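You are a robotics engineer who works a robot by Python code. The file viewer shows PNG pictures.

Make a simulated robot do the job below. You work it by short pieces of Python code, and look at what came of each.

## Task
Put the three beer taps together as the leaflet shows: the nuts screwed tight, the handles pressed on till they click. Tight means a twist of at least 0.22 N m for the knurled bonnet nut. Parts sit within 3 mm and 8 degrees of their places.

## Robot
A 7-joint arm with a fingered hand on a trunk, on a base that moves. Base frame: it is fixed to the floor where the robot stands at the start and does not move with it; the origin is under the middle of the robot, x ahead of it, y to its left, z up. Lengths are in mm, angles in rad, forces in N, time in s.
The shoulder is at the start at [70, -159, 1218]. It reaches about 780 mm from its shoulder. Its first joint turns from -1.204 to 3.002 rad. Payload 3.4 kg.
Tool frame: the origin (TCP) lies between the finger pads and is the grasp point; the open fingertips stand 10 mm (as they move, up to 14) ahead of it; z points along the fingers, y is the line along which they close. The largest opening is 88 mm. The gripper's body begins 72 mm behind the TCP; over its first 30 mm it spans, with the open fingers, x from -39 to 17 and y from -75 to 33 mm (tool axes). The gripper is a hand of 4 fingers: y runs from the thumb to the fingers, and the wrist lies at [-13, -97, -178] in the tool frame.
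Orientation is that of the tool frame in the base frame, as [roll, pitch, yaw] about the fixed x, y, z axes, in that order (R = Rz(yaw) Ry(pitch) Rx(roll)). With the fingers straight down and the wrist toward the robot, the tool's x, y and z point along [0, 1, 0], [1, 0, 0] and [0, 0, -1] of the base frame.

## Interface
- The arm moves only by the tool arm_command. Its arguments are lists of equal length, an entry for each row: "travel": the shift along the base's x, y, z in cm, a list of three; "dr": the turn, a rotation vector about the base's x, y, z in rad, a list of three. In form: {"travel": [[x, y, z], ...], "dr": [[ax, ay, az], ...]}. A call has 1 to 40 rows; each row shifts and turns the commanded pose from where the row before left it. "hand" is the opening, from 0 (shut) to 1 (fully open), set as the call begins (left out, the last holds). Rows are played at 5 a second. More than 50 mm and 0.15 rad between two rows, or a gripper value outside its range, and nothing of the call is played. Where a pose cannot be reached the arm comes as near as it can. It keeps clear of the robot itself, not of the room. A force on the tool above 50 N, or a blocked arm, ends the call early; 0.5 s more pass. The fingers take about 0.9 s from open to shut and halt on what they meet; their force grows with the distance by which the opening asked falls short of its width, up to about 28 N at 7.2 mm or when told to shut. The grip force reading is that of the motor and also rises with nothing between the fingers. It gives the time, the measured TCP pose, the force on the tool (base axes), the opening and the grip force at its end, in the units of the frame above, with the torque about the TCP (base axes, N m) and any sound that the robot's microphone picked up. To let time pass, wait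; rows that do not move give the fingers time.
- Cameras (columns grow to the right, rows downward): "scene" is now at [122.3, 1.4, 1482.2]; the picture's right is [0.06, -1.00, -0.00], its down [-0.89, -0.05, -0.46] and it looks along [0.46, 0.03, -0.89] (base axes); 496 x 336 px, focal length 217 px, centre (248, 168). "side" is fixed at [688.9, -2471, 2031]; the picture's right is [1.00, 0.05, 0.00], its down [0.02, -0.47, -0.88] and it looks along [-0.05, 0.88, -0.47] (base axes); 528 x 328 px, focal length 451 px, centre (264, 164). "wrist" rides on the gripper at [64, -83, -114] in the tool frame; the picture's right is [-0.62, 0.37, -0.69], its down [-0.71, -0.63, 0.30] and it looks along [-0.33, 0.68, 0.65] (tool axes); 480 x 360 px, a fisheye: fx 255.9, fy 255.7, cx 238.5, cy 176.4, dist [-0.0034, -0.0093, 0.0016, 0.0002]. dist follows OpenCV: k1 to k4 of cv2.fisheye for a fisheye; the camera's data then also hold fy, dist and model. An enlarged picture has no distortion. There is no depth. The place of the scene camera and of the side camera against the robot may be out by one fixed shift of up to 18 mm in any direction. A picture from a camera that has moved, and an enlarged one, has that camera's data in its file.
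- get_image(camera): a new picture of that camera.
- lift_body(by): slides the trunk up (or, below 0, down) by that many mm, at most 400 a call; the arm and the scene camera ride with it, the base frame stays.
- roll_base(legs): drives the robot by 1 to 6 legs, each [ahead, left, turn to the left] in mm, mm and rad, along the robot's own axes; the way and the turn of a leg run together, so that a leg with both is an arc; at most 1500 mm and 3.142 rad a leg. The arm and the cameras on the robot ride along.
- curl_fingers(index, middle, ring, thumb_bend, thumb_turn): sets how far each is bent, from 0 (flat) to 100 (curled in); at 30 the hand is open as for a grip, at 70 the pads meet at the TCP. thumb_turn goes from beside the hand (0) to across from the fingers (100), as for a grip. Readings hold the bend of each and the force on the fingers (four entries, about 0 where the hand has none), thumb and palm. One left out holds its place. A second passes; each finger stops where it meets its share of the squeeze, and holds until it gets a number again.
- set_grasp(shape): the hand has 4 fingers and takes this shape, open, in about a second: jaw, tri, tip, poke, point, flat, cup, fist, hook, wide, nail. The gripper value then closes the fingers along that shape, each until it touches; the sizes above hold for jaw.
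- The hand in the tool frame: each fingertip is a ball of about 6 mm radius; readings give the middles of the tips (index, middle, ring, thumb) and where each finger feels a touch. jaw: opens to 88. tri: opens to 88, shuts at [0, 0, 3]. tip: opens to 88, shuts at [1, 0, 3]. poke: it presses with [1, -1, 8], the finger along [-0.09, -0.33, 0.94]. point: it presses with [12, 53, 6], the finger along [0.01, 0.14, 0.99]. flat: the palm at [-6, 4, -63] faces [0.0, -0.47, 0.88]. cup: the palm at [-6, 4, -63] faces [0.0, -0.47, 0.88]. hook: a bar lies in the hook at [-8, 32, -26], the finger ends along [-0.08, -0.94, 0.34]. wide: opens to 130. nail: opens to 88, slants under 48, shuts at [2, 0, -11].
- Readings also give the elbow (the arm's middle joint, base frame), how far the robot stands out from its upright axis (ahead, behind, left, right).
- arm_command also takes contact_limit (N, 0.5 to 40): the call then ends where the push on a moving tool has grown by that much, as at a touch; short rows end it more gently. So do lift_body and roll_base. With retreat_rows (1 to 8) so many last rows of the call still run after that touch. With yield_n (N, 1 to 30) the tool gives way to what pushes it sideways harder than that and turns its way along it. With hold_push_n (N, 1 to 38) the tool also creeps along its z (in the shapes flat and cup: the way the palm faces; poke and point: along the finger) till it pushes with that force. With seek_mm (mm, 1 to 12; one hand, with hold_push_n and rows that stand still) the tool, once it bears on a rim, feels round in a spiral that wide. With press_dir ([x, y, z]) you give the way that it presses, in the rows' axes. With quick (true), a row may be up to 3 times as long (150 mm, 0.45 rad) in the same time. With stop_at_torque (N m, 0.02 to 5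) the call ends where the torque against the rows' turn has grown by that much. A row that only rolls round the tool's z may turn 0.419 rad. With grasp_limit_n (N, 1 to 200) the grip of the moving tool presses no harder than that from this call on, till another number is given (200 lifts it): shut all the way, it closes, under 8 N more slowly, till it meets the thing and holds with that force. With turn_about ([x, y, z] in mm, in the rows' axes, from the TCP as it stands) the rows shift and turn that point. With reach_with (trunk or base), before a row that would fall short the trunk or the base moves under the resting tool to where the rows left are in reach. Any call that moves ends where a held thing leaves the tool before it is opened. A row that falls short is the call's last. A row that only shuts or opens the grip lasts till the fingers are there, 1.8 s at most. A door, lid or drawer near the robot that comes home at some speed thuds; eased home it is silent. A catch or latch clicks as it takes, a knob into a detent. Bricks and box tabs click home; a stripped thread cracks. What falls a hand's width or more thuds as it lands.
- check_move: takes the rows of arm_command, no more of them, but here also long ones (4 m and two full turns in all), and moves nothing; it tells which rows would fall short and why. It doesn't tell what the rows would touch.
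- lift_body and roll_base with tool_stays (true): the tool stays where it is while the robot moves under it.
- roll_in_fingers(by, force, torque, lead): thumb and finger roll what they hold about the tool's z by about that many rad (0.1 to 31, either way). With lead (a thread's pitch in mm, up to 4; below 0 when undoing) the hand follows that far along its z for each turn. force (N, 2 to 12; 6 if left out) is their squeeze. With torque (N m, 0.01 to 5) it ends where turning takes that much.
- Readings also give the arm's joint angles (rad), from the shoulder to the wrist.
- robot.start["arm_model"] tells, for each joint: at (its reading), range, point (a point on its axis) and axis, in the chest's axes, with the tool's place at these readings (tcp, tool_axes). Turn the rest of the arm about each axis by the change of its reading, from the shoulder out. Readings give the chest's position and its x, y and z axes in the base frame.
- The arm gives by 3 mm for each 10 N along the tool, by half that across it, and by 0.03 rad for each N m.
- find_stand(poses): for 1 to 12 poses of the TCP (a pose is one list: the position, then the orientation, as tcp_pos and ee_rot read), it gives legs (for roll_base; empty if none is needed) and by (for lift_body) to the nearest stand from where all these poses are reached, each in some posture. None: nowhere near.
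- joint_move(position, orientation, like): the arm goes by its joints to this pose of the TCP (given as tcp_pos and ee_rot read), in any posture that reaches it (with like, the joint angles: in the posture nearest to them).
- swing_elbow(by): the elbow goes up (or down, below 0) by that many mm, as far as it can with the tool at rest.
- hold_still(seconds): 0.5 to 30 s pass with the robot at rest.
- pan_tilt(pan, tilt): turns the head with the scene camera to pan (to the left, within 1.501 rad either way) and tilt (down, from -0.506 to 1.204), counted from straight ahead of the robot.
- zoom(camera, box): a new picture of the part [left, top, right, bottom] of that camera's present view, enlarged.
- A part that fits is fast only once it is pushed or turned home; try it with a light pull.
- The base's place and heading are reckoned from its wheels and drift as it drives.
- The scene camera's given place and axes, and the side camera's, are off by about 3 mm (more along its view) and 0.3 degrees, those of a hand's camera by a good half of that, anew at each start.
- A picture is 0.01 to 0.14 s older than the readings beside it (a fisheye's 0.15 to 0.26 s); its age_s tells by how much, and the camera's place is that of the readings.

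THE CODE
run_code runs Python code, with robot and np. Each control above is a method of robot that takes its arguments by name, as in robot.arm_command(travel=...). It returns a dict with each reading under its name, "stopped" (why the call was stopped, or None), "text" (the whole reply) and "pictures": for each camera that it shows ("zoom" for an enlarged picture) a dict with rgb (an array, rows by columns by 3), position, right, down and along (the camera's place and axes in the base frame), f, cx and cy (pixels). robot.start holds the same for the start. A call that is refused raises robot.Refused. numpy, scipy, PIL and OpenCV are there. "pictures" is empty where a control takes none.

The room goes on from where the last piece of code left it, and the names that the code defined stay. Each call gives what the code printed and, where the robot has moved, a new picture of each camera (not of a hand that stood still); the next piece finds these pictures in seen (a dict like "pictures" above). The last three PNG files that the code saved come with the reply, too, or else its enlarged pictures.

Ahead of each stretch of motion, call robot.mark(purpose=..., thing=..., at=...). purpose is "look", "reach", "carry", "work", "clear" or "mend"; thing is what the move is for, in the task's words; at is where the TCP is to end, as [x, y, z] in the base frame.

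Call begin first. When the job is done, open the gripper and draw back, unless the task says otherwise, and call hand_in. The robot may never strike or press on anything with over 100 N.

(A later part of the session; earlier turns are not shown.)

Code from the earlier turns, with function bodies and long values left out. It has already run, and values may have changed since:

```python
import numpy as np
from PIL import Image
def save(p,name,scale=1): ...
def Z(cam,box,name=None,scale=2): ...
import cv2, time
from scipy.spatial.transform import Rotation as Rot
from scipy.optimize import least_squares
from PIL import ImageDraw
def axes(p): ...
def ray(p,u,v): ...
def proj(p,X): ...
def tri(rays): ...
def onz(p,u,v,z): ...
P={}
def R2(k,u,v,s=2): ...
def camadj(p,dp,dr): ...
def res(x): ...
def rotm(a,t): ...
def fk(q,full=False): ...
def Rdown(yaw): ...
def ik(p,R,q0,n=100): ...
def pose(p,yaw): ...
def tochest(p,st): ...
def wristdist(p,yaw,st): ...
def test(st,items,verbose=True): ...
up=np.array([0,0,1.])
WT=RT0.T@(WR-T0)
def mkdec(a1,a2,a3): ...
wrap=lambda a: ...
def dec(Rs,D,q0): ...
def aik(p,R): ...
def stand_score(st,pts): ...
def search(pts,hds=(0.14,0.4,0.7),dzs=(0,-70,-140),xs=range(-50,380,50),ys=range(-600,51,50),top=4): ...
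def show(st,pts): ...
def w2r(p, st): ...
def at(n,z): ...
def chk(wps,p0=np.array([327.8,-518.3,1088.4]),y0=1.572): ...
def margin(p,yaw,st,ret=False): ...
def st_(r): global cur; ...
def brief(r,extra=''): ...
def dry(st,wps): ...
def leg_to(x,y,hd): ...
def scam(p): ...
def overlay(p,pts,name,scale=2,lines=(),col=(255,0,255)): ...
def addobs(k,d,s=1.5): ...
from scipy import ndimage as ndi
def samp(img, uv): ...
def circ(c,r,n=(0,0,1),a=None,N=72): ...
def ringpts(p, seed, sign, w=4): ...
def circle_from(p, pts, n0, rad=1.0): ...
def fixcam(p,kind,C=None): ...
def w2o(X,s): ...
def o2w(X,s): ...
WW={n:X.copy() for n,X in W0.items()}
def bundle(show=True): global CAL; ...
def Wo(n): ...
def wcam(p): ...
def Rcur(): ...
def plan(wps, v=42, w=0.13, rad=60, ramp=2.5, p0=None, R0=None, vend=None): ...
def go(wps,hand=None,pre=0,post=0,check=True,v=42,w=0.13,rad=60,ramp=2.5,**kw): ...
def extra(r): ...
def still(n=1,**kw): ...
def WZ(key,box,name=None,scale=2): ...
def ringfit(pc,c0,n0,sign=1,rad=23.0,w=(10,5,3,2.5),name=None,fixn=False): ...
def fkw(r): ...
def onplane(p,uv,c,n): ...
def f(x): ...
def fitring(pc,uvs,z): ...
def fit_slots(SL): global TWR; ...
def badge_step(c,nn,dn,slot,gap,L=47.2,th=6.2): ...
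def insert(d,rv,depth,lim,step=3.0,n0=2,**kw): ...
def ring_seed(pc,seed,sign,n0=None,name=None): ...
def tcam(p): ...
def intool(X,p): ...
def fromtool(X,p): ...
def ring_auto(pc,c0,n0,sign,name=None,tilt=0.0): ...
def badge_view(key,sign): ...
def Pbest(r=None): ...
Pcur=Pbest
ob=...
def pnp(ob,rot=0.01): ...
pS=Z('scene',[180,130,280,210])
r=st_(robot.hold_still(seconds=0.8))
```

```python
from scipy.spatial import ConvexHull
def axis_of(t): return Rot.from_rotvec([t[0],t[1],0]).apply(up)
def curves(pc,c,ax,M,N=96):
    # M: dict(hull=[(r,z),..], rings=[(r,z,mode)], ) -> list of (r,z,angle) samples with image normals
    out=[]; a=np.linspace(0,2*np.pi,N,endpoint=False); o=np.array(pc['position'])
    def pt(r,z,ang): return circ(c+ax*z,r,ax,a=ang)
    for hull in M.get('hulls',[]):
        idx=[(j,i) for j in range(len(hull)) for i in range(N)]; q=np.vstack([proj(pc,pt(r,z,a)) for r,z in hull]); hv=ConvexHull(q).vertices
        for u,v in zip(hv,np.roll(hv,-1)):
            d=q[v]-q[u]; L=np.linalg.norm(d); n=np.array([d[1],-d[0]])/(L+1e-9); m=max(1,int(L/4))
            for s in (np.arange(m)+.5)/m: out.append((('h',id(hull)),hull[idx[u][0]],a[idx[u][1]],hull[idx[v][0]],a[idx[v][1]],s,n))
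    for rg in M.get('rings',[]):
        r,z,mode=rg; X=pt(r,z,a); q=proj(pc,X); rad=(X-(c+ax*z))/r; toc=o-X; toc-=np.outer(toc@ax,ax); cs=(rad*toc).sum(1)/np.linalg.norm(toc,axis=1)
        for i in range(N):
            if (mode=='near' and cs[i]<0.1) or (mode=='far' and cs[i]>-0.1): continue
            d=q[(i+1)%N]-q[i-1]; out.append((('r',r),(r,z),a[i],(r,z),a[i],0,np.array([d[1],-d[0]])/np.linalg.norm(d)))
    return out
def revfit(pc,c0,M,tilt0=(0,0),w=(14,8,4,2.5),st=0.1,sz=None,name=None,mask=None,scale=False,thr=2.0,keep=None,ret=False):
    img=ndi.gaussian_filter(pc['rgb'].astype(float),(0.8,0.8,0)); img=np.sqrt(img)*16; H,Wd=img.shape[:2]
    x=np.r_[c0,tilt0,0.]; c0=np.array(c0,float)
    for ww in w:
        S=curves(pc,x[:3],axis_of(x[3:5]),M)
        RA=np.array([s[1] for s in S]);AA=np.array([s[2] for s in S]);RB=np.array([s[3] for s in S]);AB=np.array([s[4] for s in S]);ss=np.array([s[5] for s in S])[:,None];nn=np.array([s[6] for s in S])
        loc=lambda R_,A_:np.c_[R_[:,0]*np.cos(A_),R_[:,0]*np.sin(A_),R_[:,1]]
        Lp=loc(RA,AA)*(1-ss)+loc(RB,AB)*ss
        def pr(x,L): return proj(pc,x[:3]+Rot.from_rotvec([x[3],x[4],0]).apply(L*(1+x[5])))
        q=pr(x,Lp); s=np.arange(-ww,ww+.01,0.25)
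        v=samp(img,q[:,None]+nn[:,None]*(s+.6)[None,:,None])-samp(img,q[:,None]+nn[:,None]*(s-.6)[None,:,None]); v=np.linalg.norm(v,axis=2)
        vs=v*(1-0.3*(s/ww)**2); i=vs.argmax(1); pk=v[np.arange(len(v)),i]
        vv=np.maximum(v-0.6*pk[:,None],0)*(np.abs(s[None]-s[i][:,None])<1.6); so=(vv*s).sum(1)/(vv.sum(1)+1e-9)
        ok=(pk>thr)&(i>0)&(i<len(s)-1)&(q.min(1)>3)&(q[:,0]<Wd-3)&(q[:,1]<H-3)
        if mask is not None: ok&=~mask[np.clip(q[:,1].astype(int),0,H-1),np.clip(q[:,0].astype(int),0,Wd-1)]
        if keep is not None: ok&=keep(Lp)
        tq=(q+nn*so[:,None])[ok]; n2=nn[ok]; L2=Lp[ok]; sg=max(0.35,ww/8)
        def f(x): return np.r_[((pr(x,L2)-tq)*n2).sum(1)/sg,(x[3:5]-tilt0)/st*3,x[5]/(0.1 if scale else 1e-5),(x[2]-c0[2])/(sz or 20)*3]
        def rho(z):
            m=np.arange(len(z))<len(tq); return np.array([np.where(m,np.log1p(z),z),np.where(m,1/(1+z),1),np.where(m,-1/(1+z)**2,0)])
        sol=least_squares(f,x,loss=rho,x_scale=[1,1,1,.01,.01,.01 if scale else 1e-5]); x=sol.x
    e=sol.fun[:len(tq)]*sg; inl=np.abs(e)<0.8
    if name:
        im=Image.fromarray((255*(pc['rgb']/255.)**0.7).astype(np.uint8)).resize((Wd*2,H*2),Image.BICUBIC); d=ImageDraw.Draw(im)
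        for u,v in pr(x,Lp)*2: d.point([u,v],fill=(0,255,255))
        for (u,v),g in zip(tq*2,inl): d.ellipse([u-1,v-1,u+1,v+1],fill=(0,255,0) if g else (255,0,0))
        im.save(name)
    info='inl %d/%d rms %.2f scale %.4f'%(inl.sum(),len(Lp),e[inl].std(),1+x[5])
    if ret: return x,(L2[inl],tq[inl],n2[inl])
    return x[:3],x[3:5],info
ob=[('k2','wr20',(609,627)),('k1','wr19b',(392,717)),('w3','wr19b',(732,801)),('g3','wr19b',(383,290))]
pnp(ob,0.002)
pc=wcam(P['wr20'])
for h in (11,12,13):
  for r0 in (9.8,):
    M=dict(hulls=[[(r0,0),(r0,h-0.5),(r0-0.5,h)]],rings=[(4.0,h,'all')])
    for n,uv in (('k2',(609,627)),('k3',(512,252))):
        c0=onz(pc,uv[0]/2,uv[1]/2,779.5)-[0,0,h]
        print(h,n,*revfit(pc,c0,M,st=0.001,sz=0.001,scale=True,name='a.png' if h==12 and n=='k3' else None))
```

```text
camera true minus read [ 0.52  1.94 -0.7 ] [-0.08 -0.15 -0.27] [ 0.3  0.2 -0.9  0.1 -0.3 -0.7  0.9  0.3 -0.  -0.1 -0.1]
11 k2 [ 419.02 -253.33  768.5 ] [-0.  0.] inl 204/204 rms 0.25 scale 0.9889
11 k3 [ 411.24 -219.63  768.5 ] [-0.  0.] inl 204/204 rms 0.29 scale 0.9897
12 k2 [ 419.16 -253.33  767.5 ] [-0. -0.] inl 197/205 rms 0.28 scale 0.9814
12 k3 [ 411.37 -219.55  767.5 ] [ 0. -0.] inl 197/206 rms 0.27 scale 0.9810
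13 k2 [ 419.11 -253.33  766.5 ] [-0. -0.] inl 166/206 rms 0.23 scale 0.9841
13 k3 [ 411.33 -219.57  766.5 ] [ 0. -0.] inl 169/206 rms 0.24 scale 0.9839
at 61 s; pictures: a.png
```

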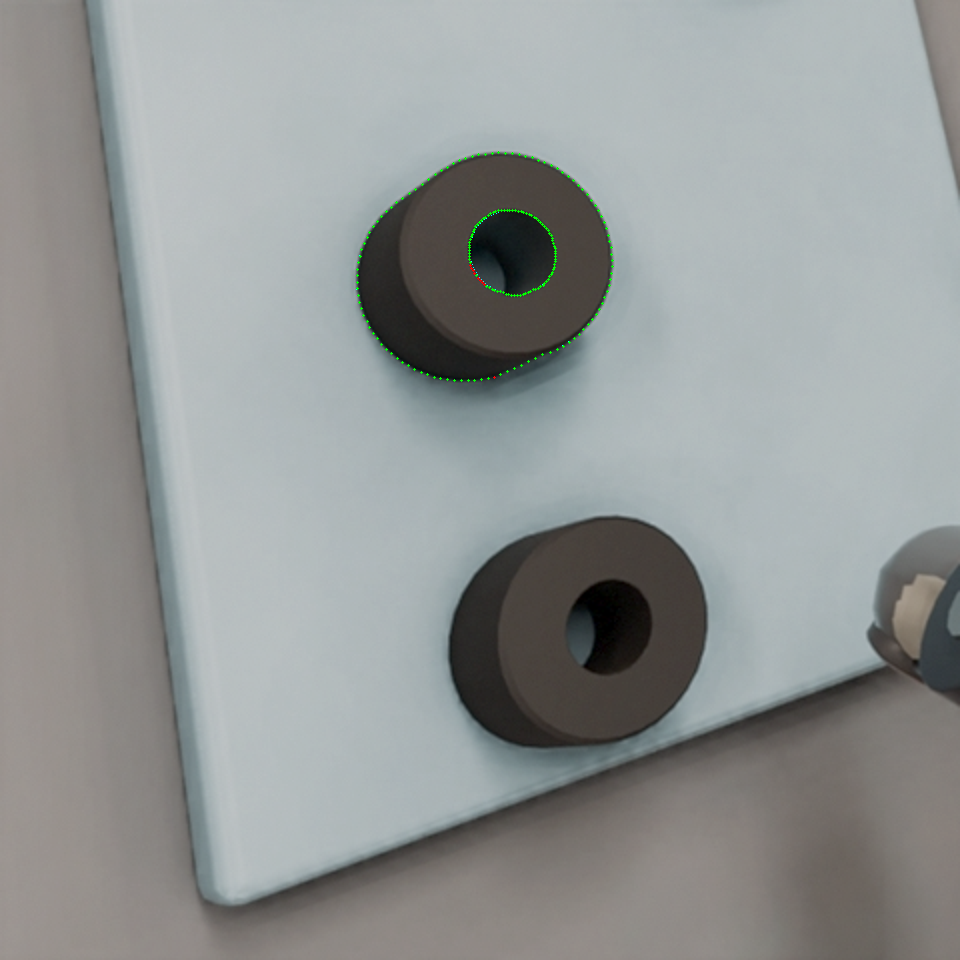

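```python
def profile_fit(items,mk,p0,names,ztop,hidx):
    # items: (pc, xy0); mk(p)->model with base at z=0; top height is held at ztop
    p=np.array(p0,float); xy=[np.array(i[1],float) for i in items]
    for it in range(4):
        M=mk(p); rows=[]
        keys=[k for h in M['hulls'] for k in h]+[(r,z) for r,z,_ in M.get('rings',[])]
        data=[]
        for (pc,_),c in zip(items,xy):
            x,(L,tq,nn)=revfit(pc,np.r_[c,ztop-p[hidx]],M,st=1e-4,sz=1e-3,ret=True,w=(10,5,3) if it==0 else (3,2.5))
            rz=np.c_[np.hypot(L[:,0],L[:,1]),L[:,2]]; dk=np.linalg.norm(rz[:,None]-np.array(keys)[None],axis=2); ki=dk.argmin(1); g=dk.min(1)<0.03
            data.append((pc,ki[g],np.arctan2(L[g,1],L[g,0]),tq[g],nn[g]))
            c[:]=x[:2]
        def f(v):
            pp=v[:len(p)]; M2=mk(pp); K=np.array([k for h in M2['hulls'] for k in h]+[(r,z) for r,z,_ in M2.get('rings',[])]); r=[]
            for j,(pc,ki,a,tq,nn) in enumerate(data):
                c=np.r_[v[len(p)+2*j:len(p)+2*j+2],ztop-pp[hidx]]
                r.append(((proj(pc,c+np.c_[K[ki,0]*np.cos(a),K[ki,0]*np.sin(a),K[ki,1]])-tq)*nn).sum(1)/0.3)
            return np.r_[np.concatenate(r),(pp-p0)/0.5]
        s=least_squares(f,np.r_[p,np.concatenate(xy)],loss='soft_l1'); p=s.x[:len(p)]; xy=[s.x[len(p)+2*j:len(p)+2*j+2].copy() for j in range(len(items))]
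    print(dict(zip(names,p.round(2).tolist())),'rms px %.2f'%(s.fun.std()*.3),len(s.fun),xy); return p,xy
mkring=lambda p:dict(hulls=[[(p[0]-p[3],0.),(p[0],p[3]),(p[0],p[1]-p[2]),(p[0]-p[2],p[1])]],rings=[(p[4],p[1],'all')])
pb=wcam(P['wr20b']); nm_=['r','h','ct','cb','hole']
pS_,xyS=profile_fit([(pc,(419.3,-253.2)),(pc,(411.4,-219.7)),(pb,onz(pb,392/2,717/2,780.8)[:2])],mkring,[9.6,12,0.5,0.5,3.9],nm_,780.8,1)
pW_,_=profile_fit([(pb,onz(pb,732/2,801/2,777.4)[:2])],mkring,[14.3,8.5,0.5,0.5,5.5],nm_,777.4,1)
pG_,_=profile_fit([(pb,onz(pb,383/2,290/2,780.9)[:2])],mkring,[12.5,12,0.5,0.5,5.7],nm_,780.9,1)
MS,MW,MG=mkring(pS_),mkring(pW_),mkring(pG_)
print(revfit(pb,np.r_[onz(pb,732/2,801/2,777.4)[:2],769],MW,name='a.png')); print(revfit(pb,np.r_[onz(pb,383/2,290/2,780.9)[:2],769],MG,name='b.png'))
for xy in xyS[:2]: print(revfit(pc,np.r_[xy,769],MS,st=0.003))
```

```text
{'r': 9.53, 'h': 11.86, 'ct': 0.47, 'cb': 0.64, 'hole': 3.9} rms px 0.25 579 [array([ 418.38, -253.35]), array([ 410.68, -219.98]), array([ 393.84, -170.29])]
{'r': 14.15, 'h': 8.68, 'ct': 0.45, 'cb': 0.32, 'hole': 5.58} rms px 0.24 154 [array([ 438.43, -167.48])]
{'r': 12.32, 'h': 12.07, 'ct': 0.72, 'cb': 0.43, 'hole': 5.79} rms px 0.21 193 [array([ 392.29, -109.86])]
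(array([ 438.17, -167.78,  769.13]), array([-0.,  0.]), 'inl 153/200 rms 0.23 scale 1.0000')
(array([ 392.27, -110.02,  768.94]), array([-0.01, -0.  ]), 'inl 201/209 rms 0.22 scale 1.0000')
(array([ 418.34, -253.36,  769.06]), array([-0., -0.]), 'inl 202/204 rms 0.18 scale 1.0000')
(array([ 410.6 , -220.04,  769.16]), array([-0., -0.]), 'inl 204/204 rms 0.21 scale 1.0000')
at 61 s; pictures: a.png, b.png
```

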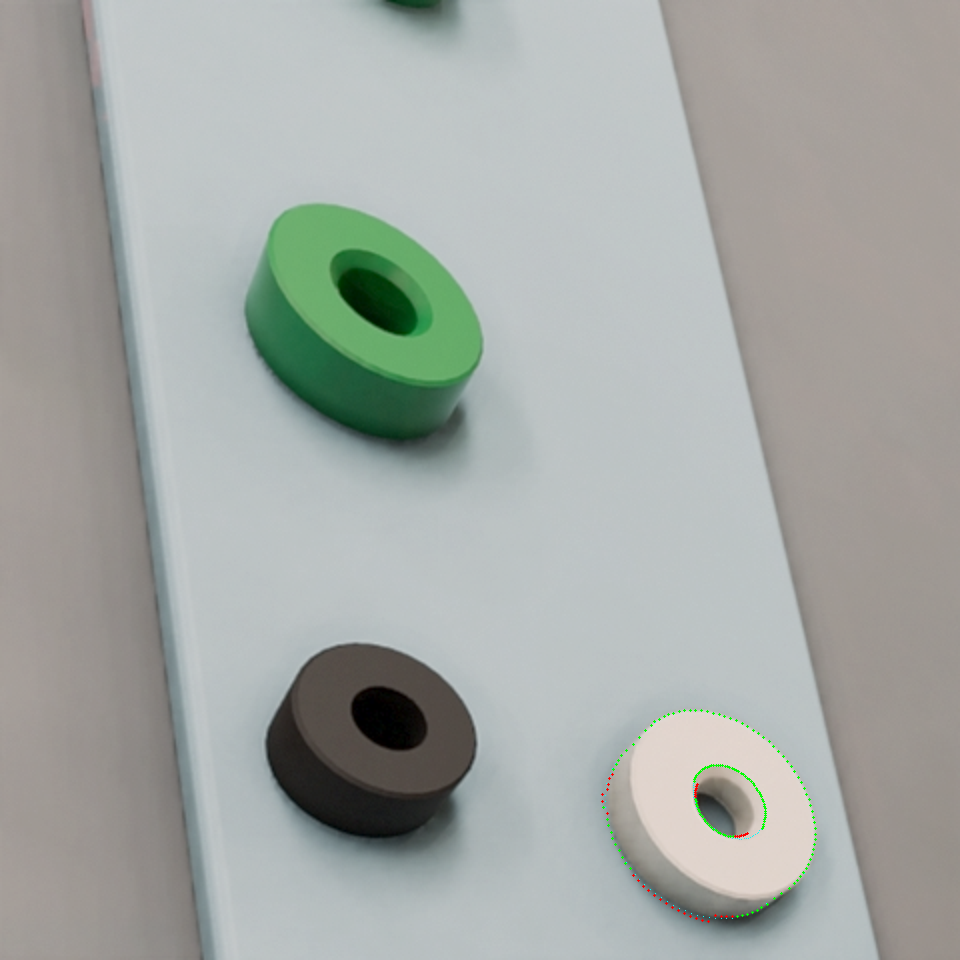

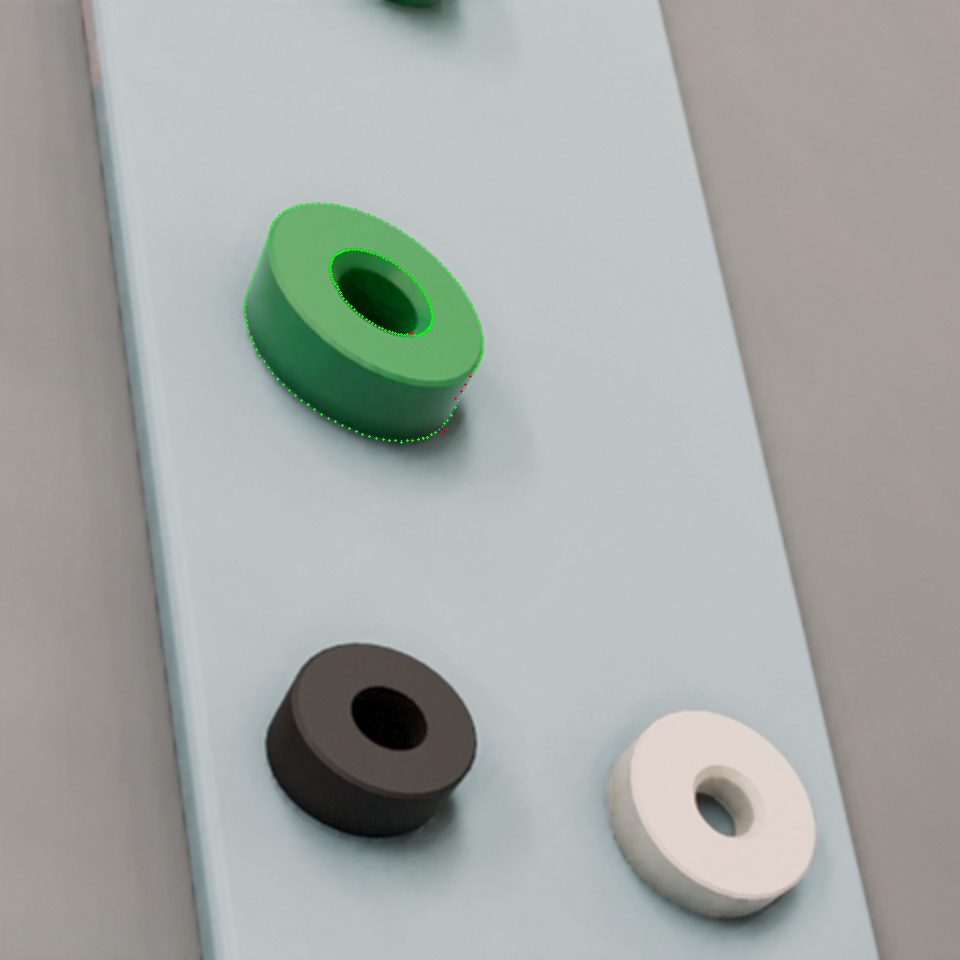

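```python
def Pcur():
    # tool place as the wrist camera's data give it, so that picture measurements and moves share one reading
    return tcam(robot.get_image(camera='wrist')['pictures']['wrist'])[0]
def plan(wps,v=42,w=0.13,rad=60,ramp=2.5,p0=None,R0=None):
    pts=[Pcur() if p0 is None else np.array(p0,float)]+[np.array(p,float) for p,_ in wps]; R0=Rcur() if R0 is None else R0
    rv=[np.zeros(3)]
    for _,y in wps:
        rv.append(None if y is None else ((y if isinstance(y,Rot) else Rot.from_matrix(Rdown(y)))*R0.inv()).as_rotvec())
    L=np.r_[0,np.cumsum([np.linalg.norm(b-a)+1e-6 for a,b in zip(pts,pts[1:])])]
    kn=[i for i,a in enumerate(rv) if a is not None]
    rv=np.array([np.interp(L,L[kn],[rv[i][c] for i in kn]) for c in range(3)]).T
    V=np.c_[np.array(pts),rv]; D=[V[0]]
    for i in range(1,len(V)-1):
        la,lb=L[i]-L[i-1],L[i+1]-L[i]; ra=min(rad,la*(0.5 if i>1 else 0.6)); rb=min(rad,lb*(0.5 if i<len(V)-2 else 0.6))
        A=V[i]+(V[i-1]-V[i])*ra/la; B=V[i]+(V[i+1]-V[i])*rb/lb
        D+=[(1-t)**2*A+2*t*(1-t)*V[i]+t*t*B for t in np.linspace(0,1,15)]
    D.append(V[-1]); D=np.array(D); dd=np.diff(D,axis=0)
    c=np.r_[0,np.cumsum(np.maximum(np.linalg.norm(dd[:,:3],axis=1)/v,np.linalg.norm(dd[:,3:],axis=1)/w)+1e-9)]
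    n=1
    while True:
        k=np.arange(n); prof=np.minimum(1,np.minimum((k+1)/(ramp+0.5),((n-k)/(ramp+1.5))**1.6))
        if prof.sum()>=c[-1]: break
        n+=1
    s=np.r_[0,np.cumsum(prof)]*c[-1]/prof.sum()
    Qd=np.array([np.interp(s,c,D[:,j]) for j in range(6)]).T
    Rs=Rot.from_rotvec(Qd[:,3:])
    return (np.diff(Qd[:,:3],axis=0)/10).tolist(),(Rs[1:]*Rs[:-1].inv()).as_rotvec().tolist()
def ydir(yaw): return np.array([np.sin(yaw),-np.cos(yaw),0])
g=np.array([410.6,-220.0,769.1+11.5])-0.5*ydir(2.4)
robot.mark(purpose='reach',thing='black seal',at=g.round().tolist())
r=go([(g+[0,0,22],2.4),(g,2.4)],v=16,rad=12,ramp=1.5,post=2)
WZ('wr21',[165,180,255,270]); pc=wcam(P['wr21']); c,t,info=revfit(pc,[410.6,-220,769.1],MS,st=0.01,name='a.png',w=(20,10,5,3)); print(c,t,info,intool(c,P['wr21']))
```

```text
rows 9 t=63.1 tcp [ 410.4 -219.7  780.5] rot [-3.14, -0.004, 2.401] F [-0.8  0.  -0.4] T [ 0.   -0.01  0.02] open 35.4 ff 0.0 stopped: None
   >> mean force: [-0.01, -0.13, -0.24]
   >> joints allow a turn about the tool's z of: [1.222, -1.222]
[ 409.85 -220.51  769.1 ] [-0.01  0.  ] inl 191/222 rms 0.30 scale 1.0000 [ 0.71 -0.26 11.5 ]
at 63 s; pictures: scene, wrist, side, a.png
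```

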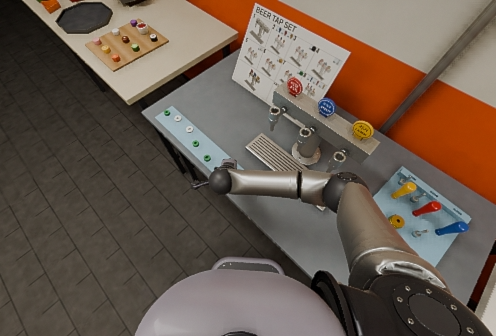

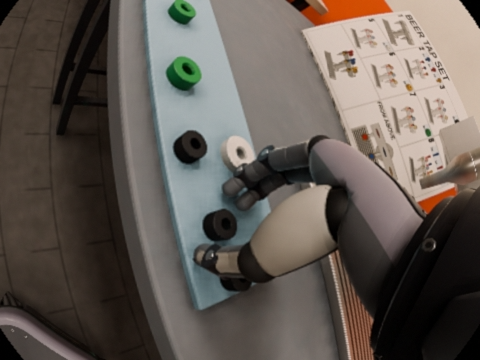

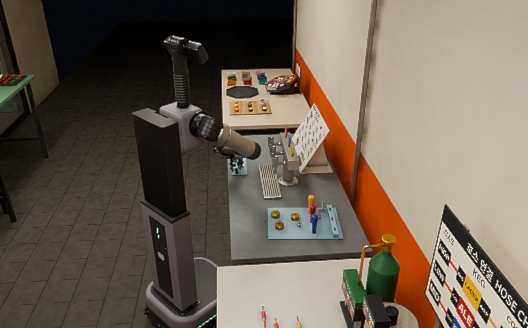

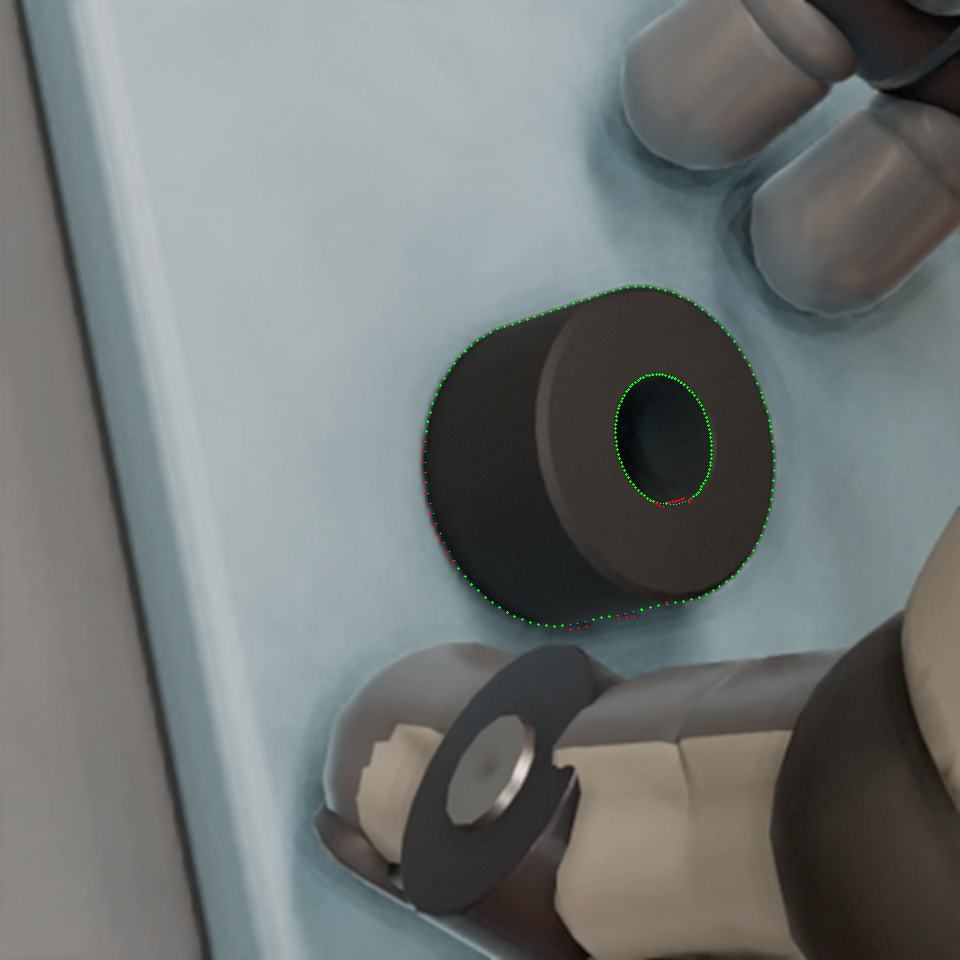

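```python
r=still(2,hand=0,grasp_limit_n=6); print(r['finger forces'],r['fingertips'])
WZ('wr22',[165,180,255,270]); pc=wcam(P['wr22']); c,t,info=revfit(pc,c,MS,st=0.1,name='a.png',w=(14,8,5,3)); print(c,t,info,intool(c,P['wr22']))
```

```text
t=64.8 tcp [ 411.1 -220.2  779.5] rot [-3.14, -0.004, 2.401] F [-0.5  0.6 -0.8] T [-0.01  0.01  0.  ] open 13.9 ff 4.3 stopped: None
   >> mean force: [-0.05, -0.13, -0.04]
   >> touch: [[3.5, 10.8, 2.4], [-3.8, 10.2, 3.8], -, [-0.5, -7.8, 3.2]]
   >> joints allow a turn about the tool's z of: [1.222, -1.222]
[1.0, 2.5, 0.1, 0.0, 3.4, 0.1] [[7.0, 12.6, 2.8], [-6.8, 13.0, 3.3], [-20.7, -6.7, -49.2], [1.0, -12.8, 2.5]]
[ 410.74 -219.57  770.25] [-0.04  0.01] inl 162/224 rms 0.39 scale 1.0000 [ 1.18 -0.24 10.39]
at 65 s; pictures: scene, wrist, side, a.png
```

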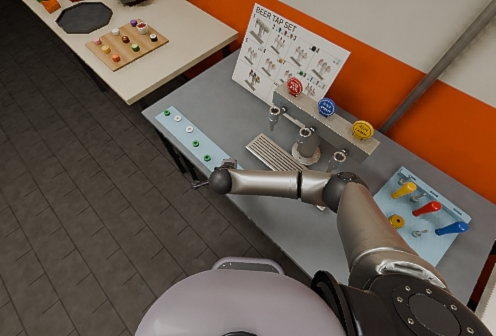

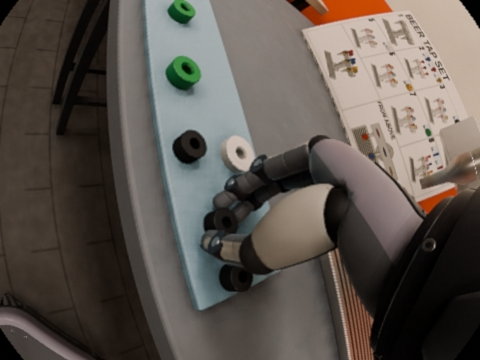

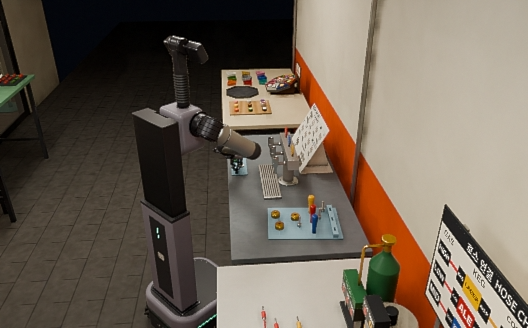

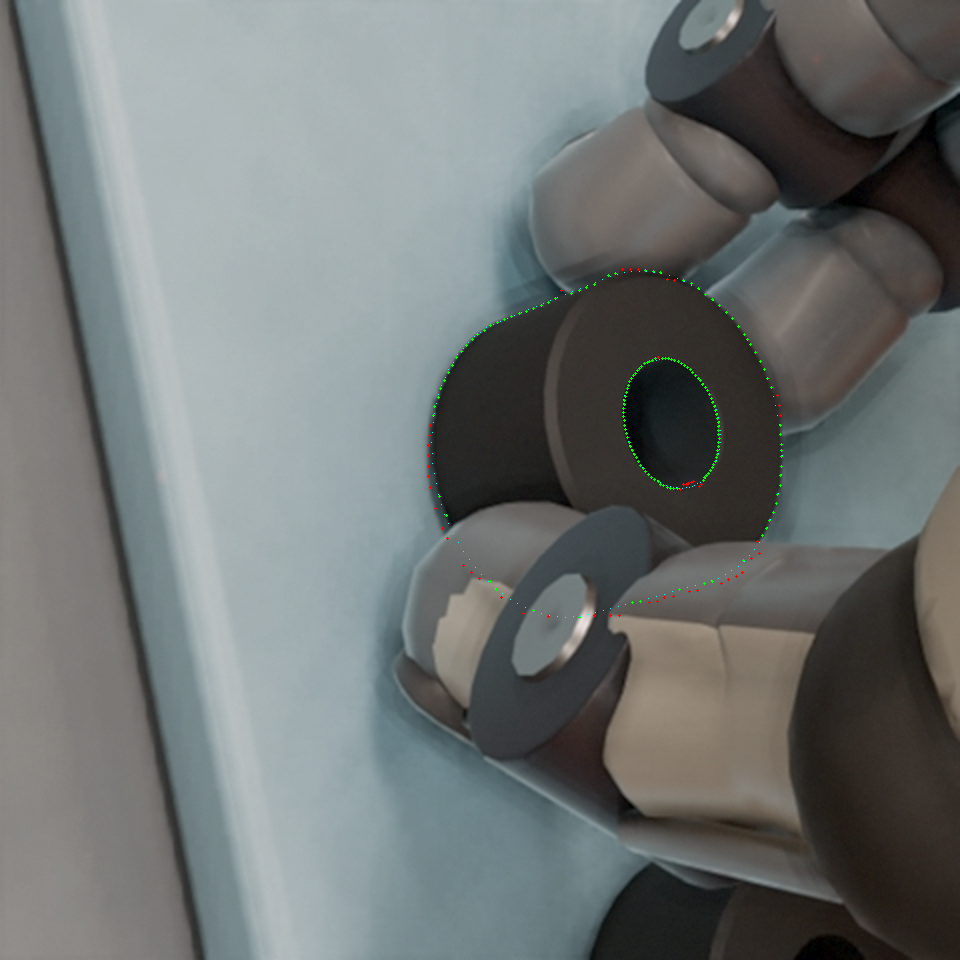

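```python
TAP={'L':np.array([609.4,-209.0,972.8]),'M':np.array([626.4,-322.7,972.8]),'R':np.array([645.0,-436.2,972.6])}
TY={'L':2.1,'M':1.9,'R':1.6}
def to_tap(k,dz,via,thing,**kw):
    h=TAP[k]+[0,0,dz]; p=Pcur()
    robot.mark(purpose='carry',thing=thing,at=(TAP[k]+[0,0,8]).round().tolist())
    return go([(p+[0,0,50],Rcur())]+via+[(h+[0,0,35],TY[k]),(h,TY[k])],post=2,**kw)
r=to_tap('L',23,[((490,-212,1020),None)],'black seal')
print(r['finger forces'],r['fingertips'])
WZ('wr23',[150,180,255,285],'a.png');
```

```text
rows 15 t=68.7 tcp [ 609.1 -209.7  994.7] rot [3.134, 0.001, 2.108] F [ 0.9  0.1 -0.6] T [ 0.01 -0.03  0.  ] open 13.1 ff 5.9 stopped: None
   >> mean force: [0.13, -0.01, 0.02]
   >> touch: [[5.7, 9.3, 2.5], [-5.5, 10.5, 2.8], -, [0.0, -7.3, 3.3]]
   >> joints allow a turn about the tool's z of: [1.745, -1.047]
[2.0, 3.9, 0.0, 0.0, 5.5, 0.0] [[6.9, 11.9, 3.1], [-8.4, 12.9, 2.7], [-20.6, -5.1, -54.1], [0.4, -13.3, 2.7]]
at 69 s; pictures: scene, wrist, side, a.png
```

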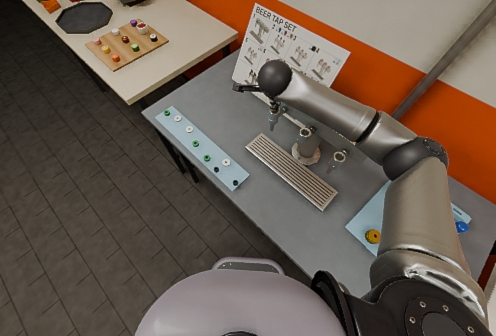

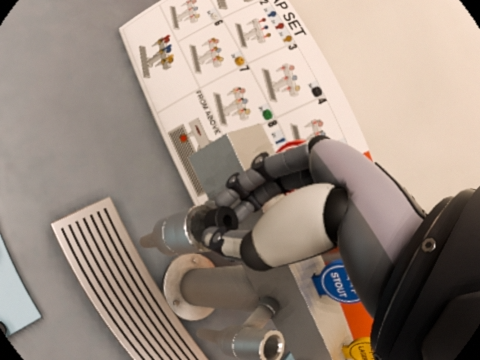

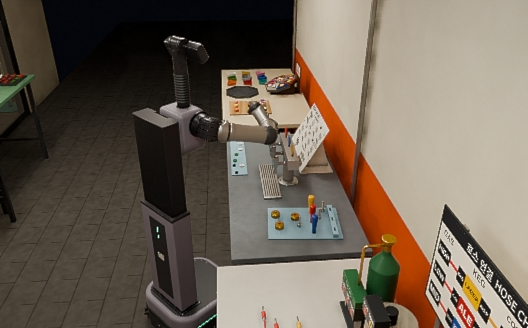

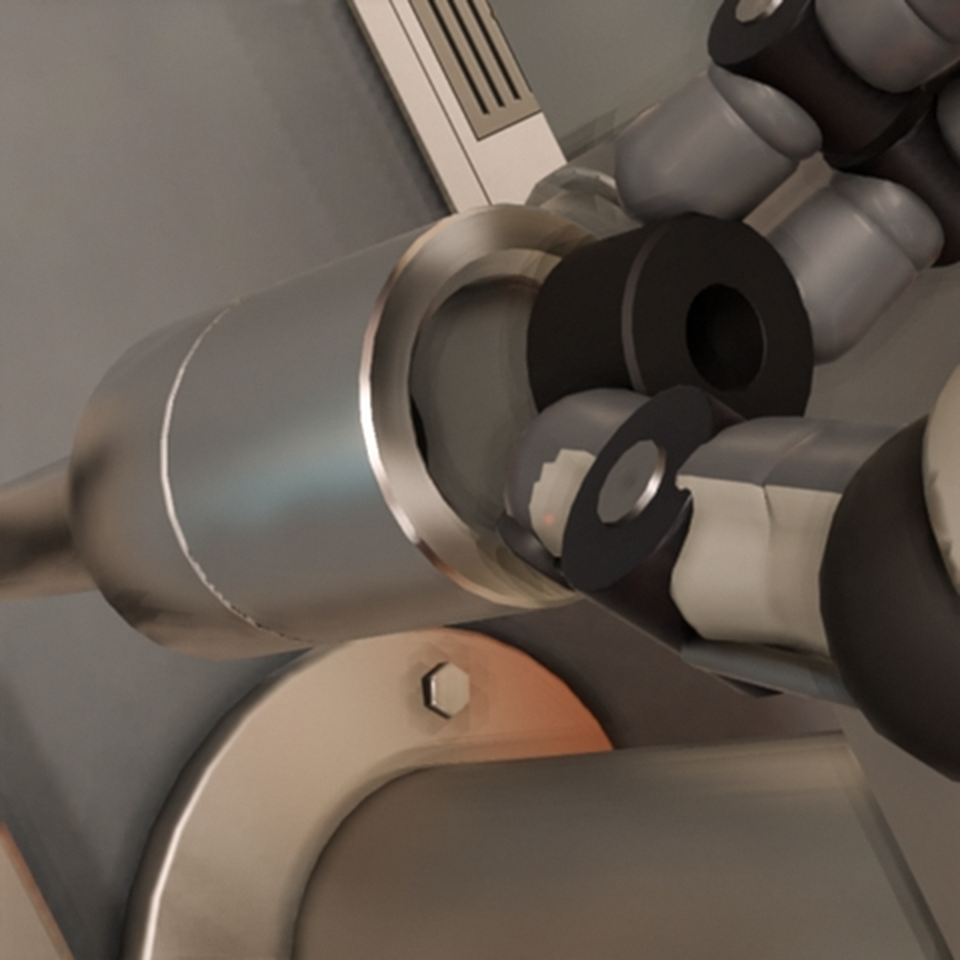

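```python
def raysimg(pc):
    H,Wd=pc['rgb'].shape[:2]; U,V=np.meshgrid(np.arange(Wd)+.5,np.arange(H)+.5)
    D=np.stack([(U-pc['cx'])/pc['f'],(V-pc['cy'])/pc['f'],np.ones_like(U)],-1)@axes(pc); return D/np.linalg.norm(D,axis=2,keepdims=True)
def capsmask(pc,caps):
    D=raysimg(pc); o=np.array(pc['position']); m=np.zeros(D.shape[:2],bool)
    for a,b,ra,rb in caps:
        for s in np.linspace(0,1,int(np.linalg.norm(b-a)/2)+2):
            v=a+(b-a)*s-o; r_=ra+(rb-ra)*s; m|=(v@v-(D@v)**2)<r_*r_
    return m
def handmask(key,which='tf'):
    pc=wcam(P[key]); ft=np.array(cur['fingertips']); T=lambda v:fromtool(v,P[key]); caps=[]
    if 't' in which:
        t=np.array([0.3,ft[3][1],2.8]); caps+=[(T(t),T(t+[0,-5,-14]),7.3,9.5),(T(t+[0,-5,-14]),T([0,min(-36,t[1]-6),-45]),9.5,11)]
    if 'f' in which:
        for i in ((0,1) if cur['shape']=='tri' else (0,)):
            t=ft[i]; caps+=[(T(t),T(t+[0,14,-10]),7.3,8.5),(T(t+[0,14,-10]),T([t[0],42,-45]),8.5,9)]
    return capsmask(pc,caps)
def partmask(pc,c,tilt,M,grow=4):
    m=np.zeros(pc['rgb'].shape[:2],np.uint8); ax=axis_of(tilt)
    for h in M['hulls']:
        q=np.vstack([proj(pc,circ(c+ax*z,r,ax)) for r,z in h]); cv2.fillConvexPoly(m,cv2.convexHull((q-.5).round().astype(np.int32)),1)
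    return ndi.binary_dilation(m>0,iterations=grow)
mktap=lambda p:dict(hulls=[[(p[0],-20.),(p[0],-p[2]),(p[0]-p[2],0.)]],rings=[(p[3],0.,'all')])
ktap=lambda L:L[:,2]>-19.5
for key,k in (('wr13t','M'),('wr16t','R')):
  for R_ in (15.8,16,16.2):
    print(key,R_,*revfit(wcam(P[key]),TAP[k],mktap([R_,0,0.5,12.2]),st=0.003,sz=0.001,keep=ktap,name='c.png' if R_==16 else None,w=(6,4,3),scale=True))
MT=mktap([16,0,0.5,12.2]); MT['rings'].append((15.75,-0.25,'near'))
MS2=dict(MS,rings=MS['rings']+[(pS_[0]-0.05,pS_[1]-pS_[2],'near')])
key='wr23'; pc=wcam(P[key])
c,t,info=revfit(pc,fromtool([0.7,0.8,11.5],P[key]),MS2,st=0.15,mask=handmask(key,'t'),name='a.png',w=(16,10,5,3)); print('seal',c,t.round(3).tolist(),info,intool(c,P[key]))
ct,t2,info=revfit(pc,TAP['L'],MT,st=0.004,mask=handmask(key)|partmask(pc,c,t,MS),keep=ktap,name='b.png',w=(16,10,5,3)); print('tap',ct,t2,info,ct-c)
```

```text
wr13t 15.8 [ 626.34 -322.77  972.8 ] [-0. -0.] inl 109/204 rms 0.18 scale 0.9907
wr13t 16 [ 626.34 -322.79  972.8 ] [ 0. -0.] inl 129/204 rms 0.27 scale 0.9922
wr13t 16.2 [ 626.33 -322.76  972.8 ] [0. 0.] inl 151/204 rms 0.20 scale 0.9897
wr16t 15.8 [ 645.62 -436.    972.6 ] [-0.  0.] inl 147/204 rms 0.27 scale 0.9924
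wr16t 16 [ 645.63 -435.97  972.6 ] [-0. -0.] inl 126/204 rms 0.24 scale 0.9914
wr16t 16.2 [ 645.63 -435.96  972.6 ] [ 0. -0.] inl 129/204 rms 0.26 scale 0.9917
seal [ 609.48 -207.34  984.39] [0.014, 0.005] inl 185/261 rms 0.28 scale 1.0000 [ 1.44  1.72 10.69]
tap [ 608.75 -208.15  974.5 ] [-0.  0.] inl 70/268 rms 0.40 scale 1.0000 [-0.74 -0.81 -9.9 ]
at 69 s; pictures: c.png, a.png, b.png
```

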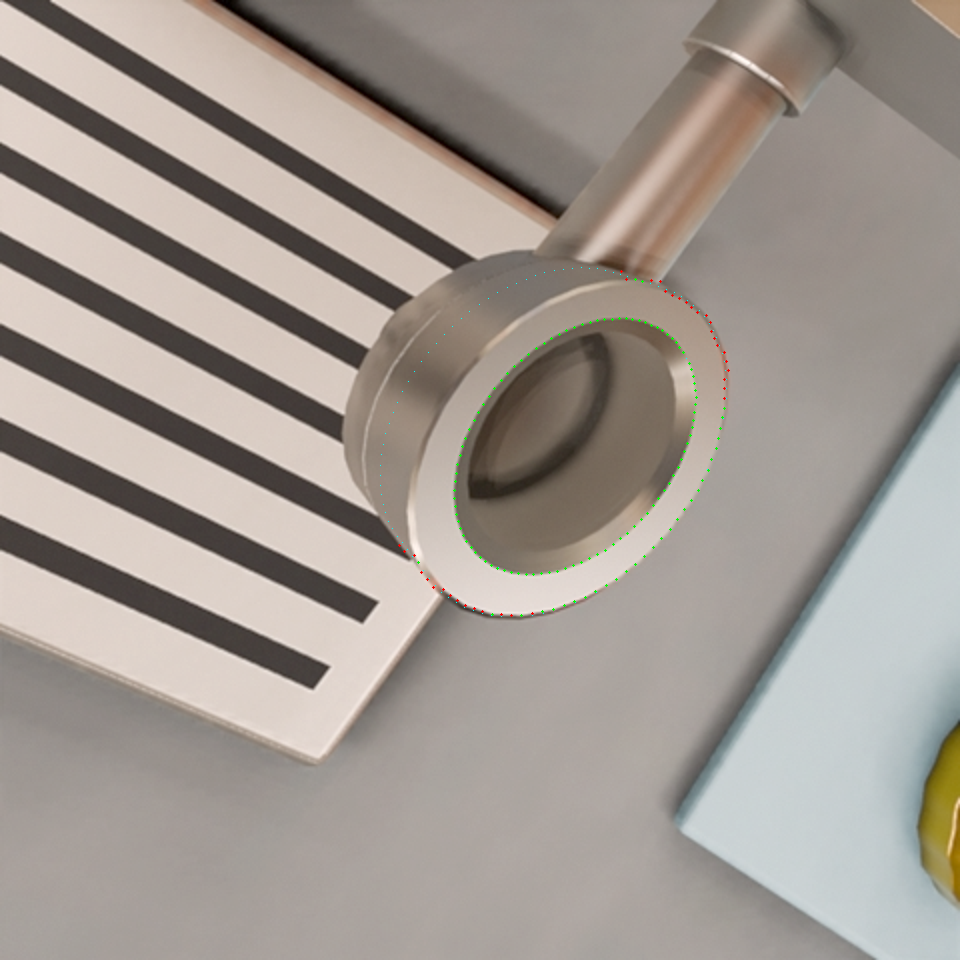

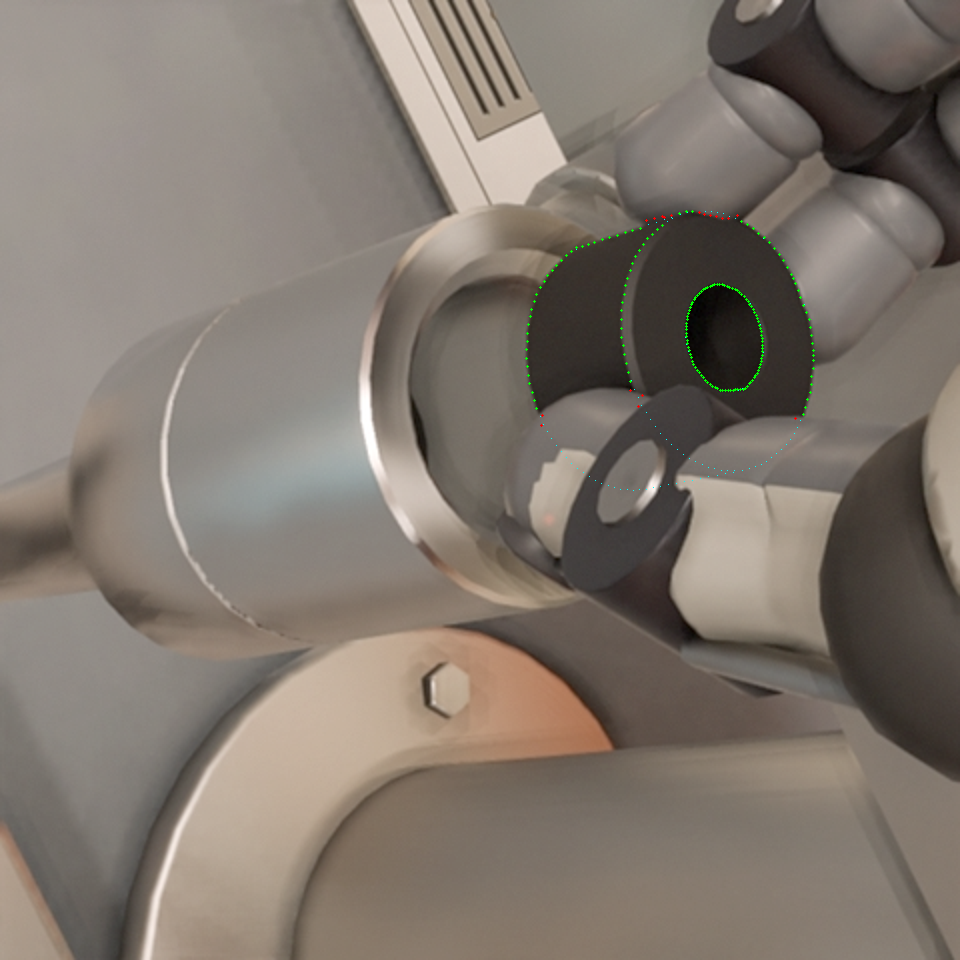

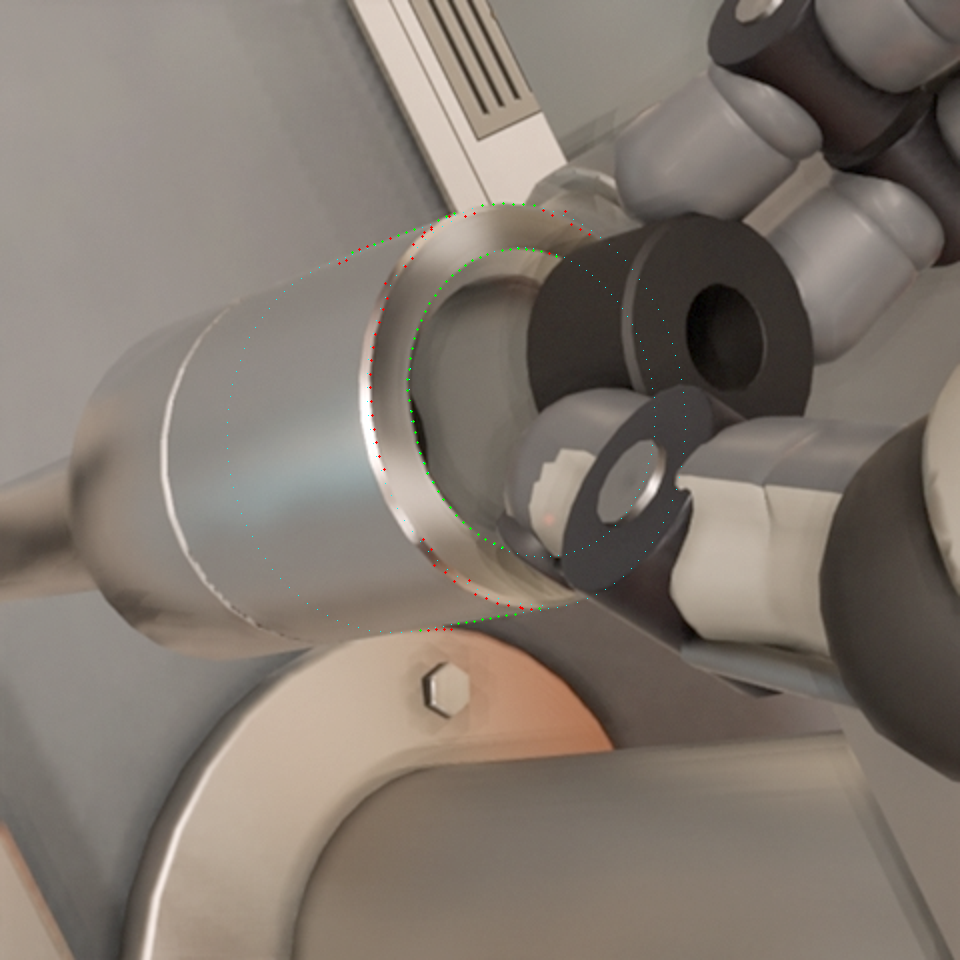

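```python
def zoom_on(key,X,half=40,name=None,cam='wrist'):
    p=robot.get_image(camera=cam)['pictures'][cam]; u,v=proj(fixcam(p,cam[:2] if cam!='side' else 'sd'),X); H,Wd=p['rgb'].shape[:2]
    l=int(np.clip(u-half,0,Wd-2*half)); t=int(np.clip(v-half,0,H-2*half))
    if cam=='wrist': return wcam(WZ(key,[l,t,l+2*half,t+2*half],name))
    P[key]=Z(cam,[l,t,l+2*half,t+2*half],name); return fixcam(P[key],'sc' if cam=='scene' else 'sd')
pm=zoom_on('wr23m',TAP['M'],35)
MTi=dict(rings=[(12.1,0.,'all')])
msk=handmask(key)|partmask(pc,c,t,MS)
for z in (971.5,972.5,973.5,974.5):
    cm,_,i1=revfit(pm,np.r_[TAP['M'][:2],z],MTi,st=1e-4,sz=1e-3,name='a.png' if z==972.5 else None,w=(12,6,3))
    cl,_,i2=revfit(pc,np.r_[ct[:2]+(974.5-z)*np.array([0.7,-0.1]),z],MTi,st=1e-4,sz=1e-3,mask=msk,w=(5,3))
    print(z,cl,cm,np.linalg.norm(cl-cm).round(2),np.arctan2(cm[0]-cl[0],cl[1]-cm[1]).round(4),i1,i2,cl-c)
```

```text
971.5 [ 610.82 -208.12  971.5 ] [ 628.45 -324.61  971.5 ] 117.82 0.1502 inl 48/96 rms 0.26 scale 1.0000 inl 37/96 rms 0.31 scale 1.0000 [  1.33  -0.78 -12.89]
972.5 [ 610.05 -208.11  972.5 ] [ 627.48 -323.75  972.5 ] 116.94 0.1495 inl 65/96 rms 0.22 scale 1.0000 inl 41/96 rms 0.32 scale 1.0000 [  0.57  -0.78 -11.89]
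973.5 [ 609.32 -208.1   973.5 ] [ 626.56 -322.91  973.5 ] 116.1 0.1491 inl 94/96 rms 0.21 scale 1.0000 inl 43/96 rms 0.27 scale 1.0000 [ -0.17  -0.76 -10.89]
974.5 [ 608.61 -208.08  974.5 ] [ 625.69 -321.97  974.5 ] 115.17 0.1488 inl 92/96 rms 0.23 scale 1.0000 inl 43/96 rms 0.24 scale 1.0000 [-0.87 -0.74 -9.89]
at 69 s; pictures: a.png
```

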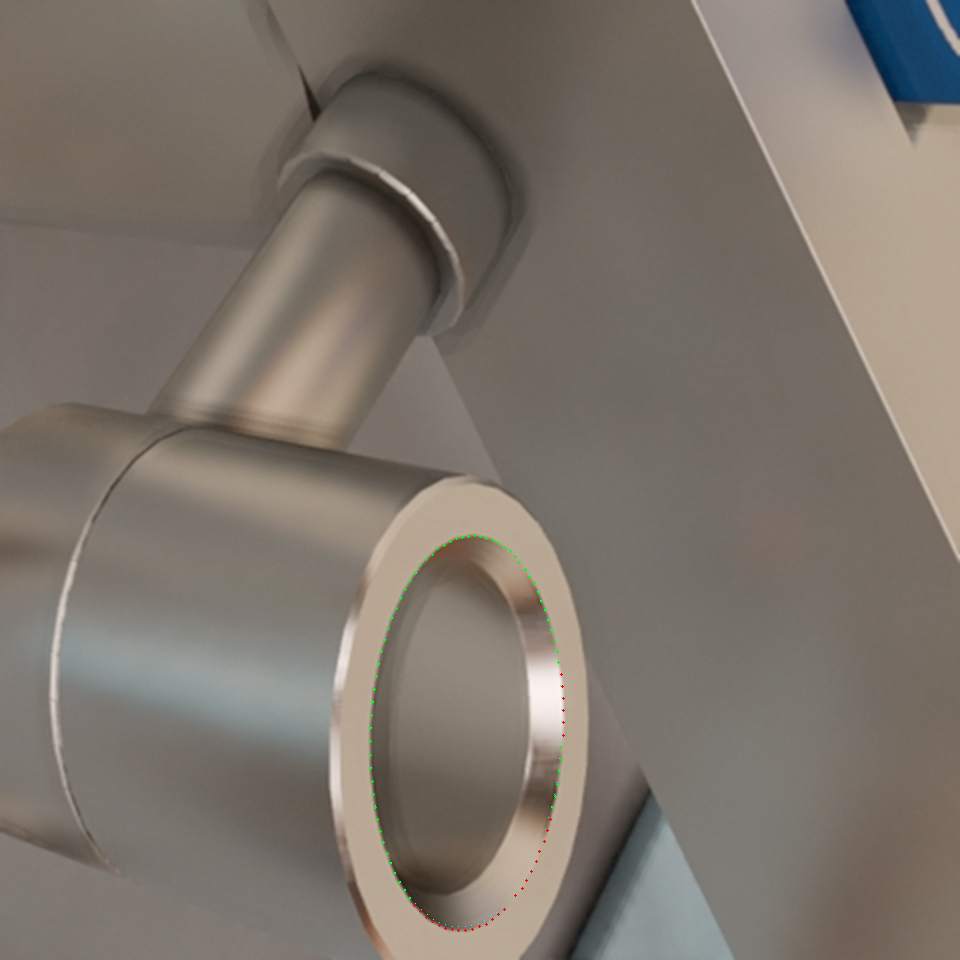

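```python
r=insert([-1.0,-0.75,-6],[0,0,0],9,2.5,step=2.0)
print(r['finger forces'])
key='wr24'; WZ(key,[165,180,255,270]); pc=wcam(P[key])
c,t,info=revfit(pc,fromtool([1.4,1.7,10.7],P[key]),MS2,st=0.15,mask=handmask(key,'t'),name='a.png',w=(10,5,3),keep=lambda L:L[:,2]>3); print('seal',c,t.round(3).tolist(),info,intool(c,P[key]))
ct,t2,info=revfit(pc,[608.6,-208.1,974.5],MT,st=0.004,mask=handmask(key)|partmask(pc,c,t,MS),keep=ktap,name='b.png',w=(16,10,5,3)); print('tap',ct,t2,info,ct-c)
```

```text
t=70.7 tcp [ 606.5 -211.   986.2] rot [3.134, 0.001, 2.108] F [-0.4  0.2  0.9] T [-0.03  0.01 -0.02] open 12.5 ff 5.9 stopped: stopped in row 7: the force on the tool changed by as much as was asked; the commanded pose now lies on the row's line, as far along as the tool got
   >> touch: [[4.1, 9.0, 3.1], [-5.3, 9.1, 3.3], -, [-1.5, -9.8, 3.1]]
   >> joints allow a turn about the tool's z of: [1.571, -1.047]
   >> stopped in row 7: the force on the tool changed by as much as was asked; the commanded pose now lies on the row's line, as far along as the tool got
sank past the lead-in 2.5
[1.6, 4.3, 0.1, 0.0, 5.3, 0.0]
seal [ 608.75 -208.32  974.77] [0.024, -0.003] inl 147/264 rms 0.32 scale 1.0000 [ 1.05  1.87 11.2 ]
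tap [ 602.94 -208.12  984.06] [0. 0.] inl 36/311 rms 0.31 scale 1.0000 [-5.8   0.21  9.29]
at 71 s; pictures: scene, wrist, side, a.png, b.png
```

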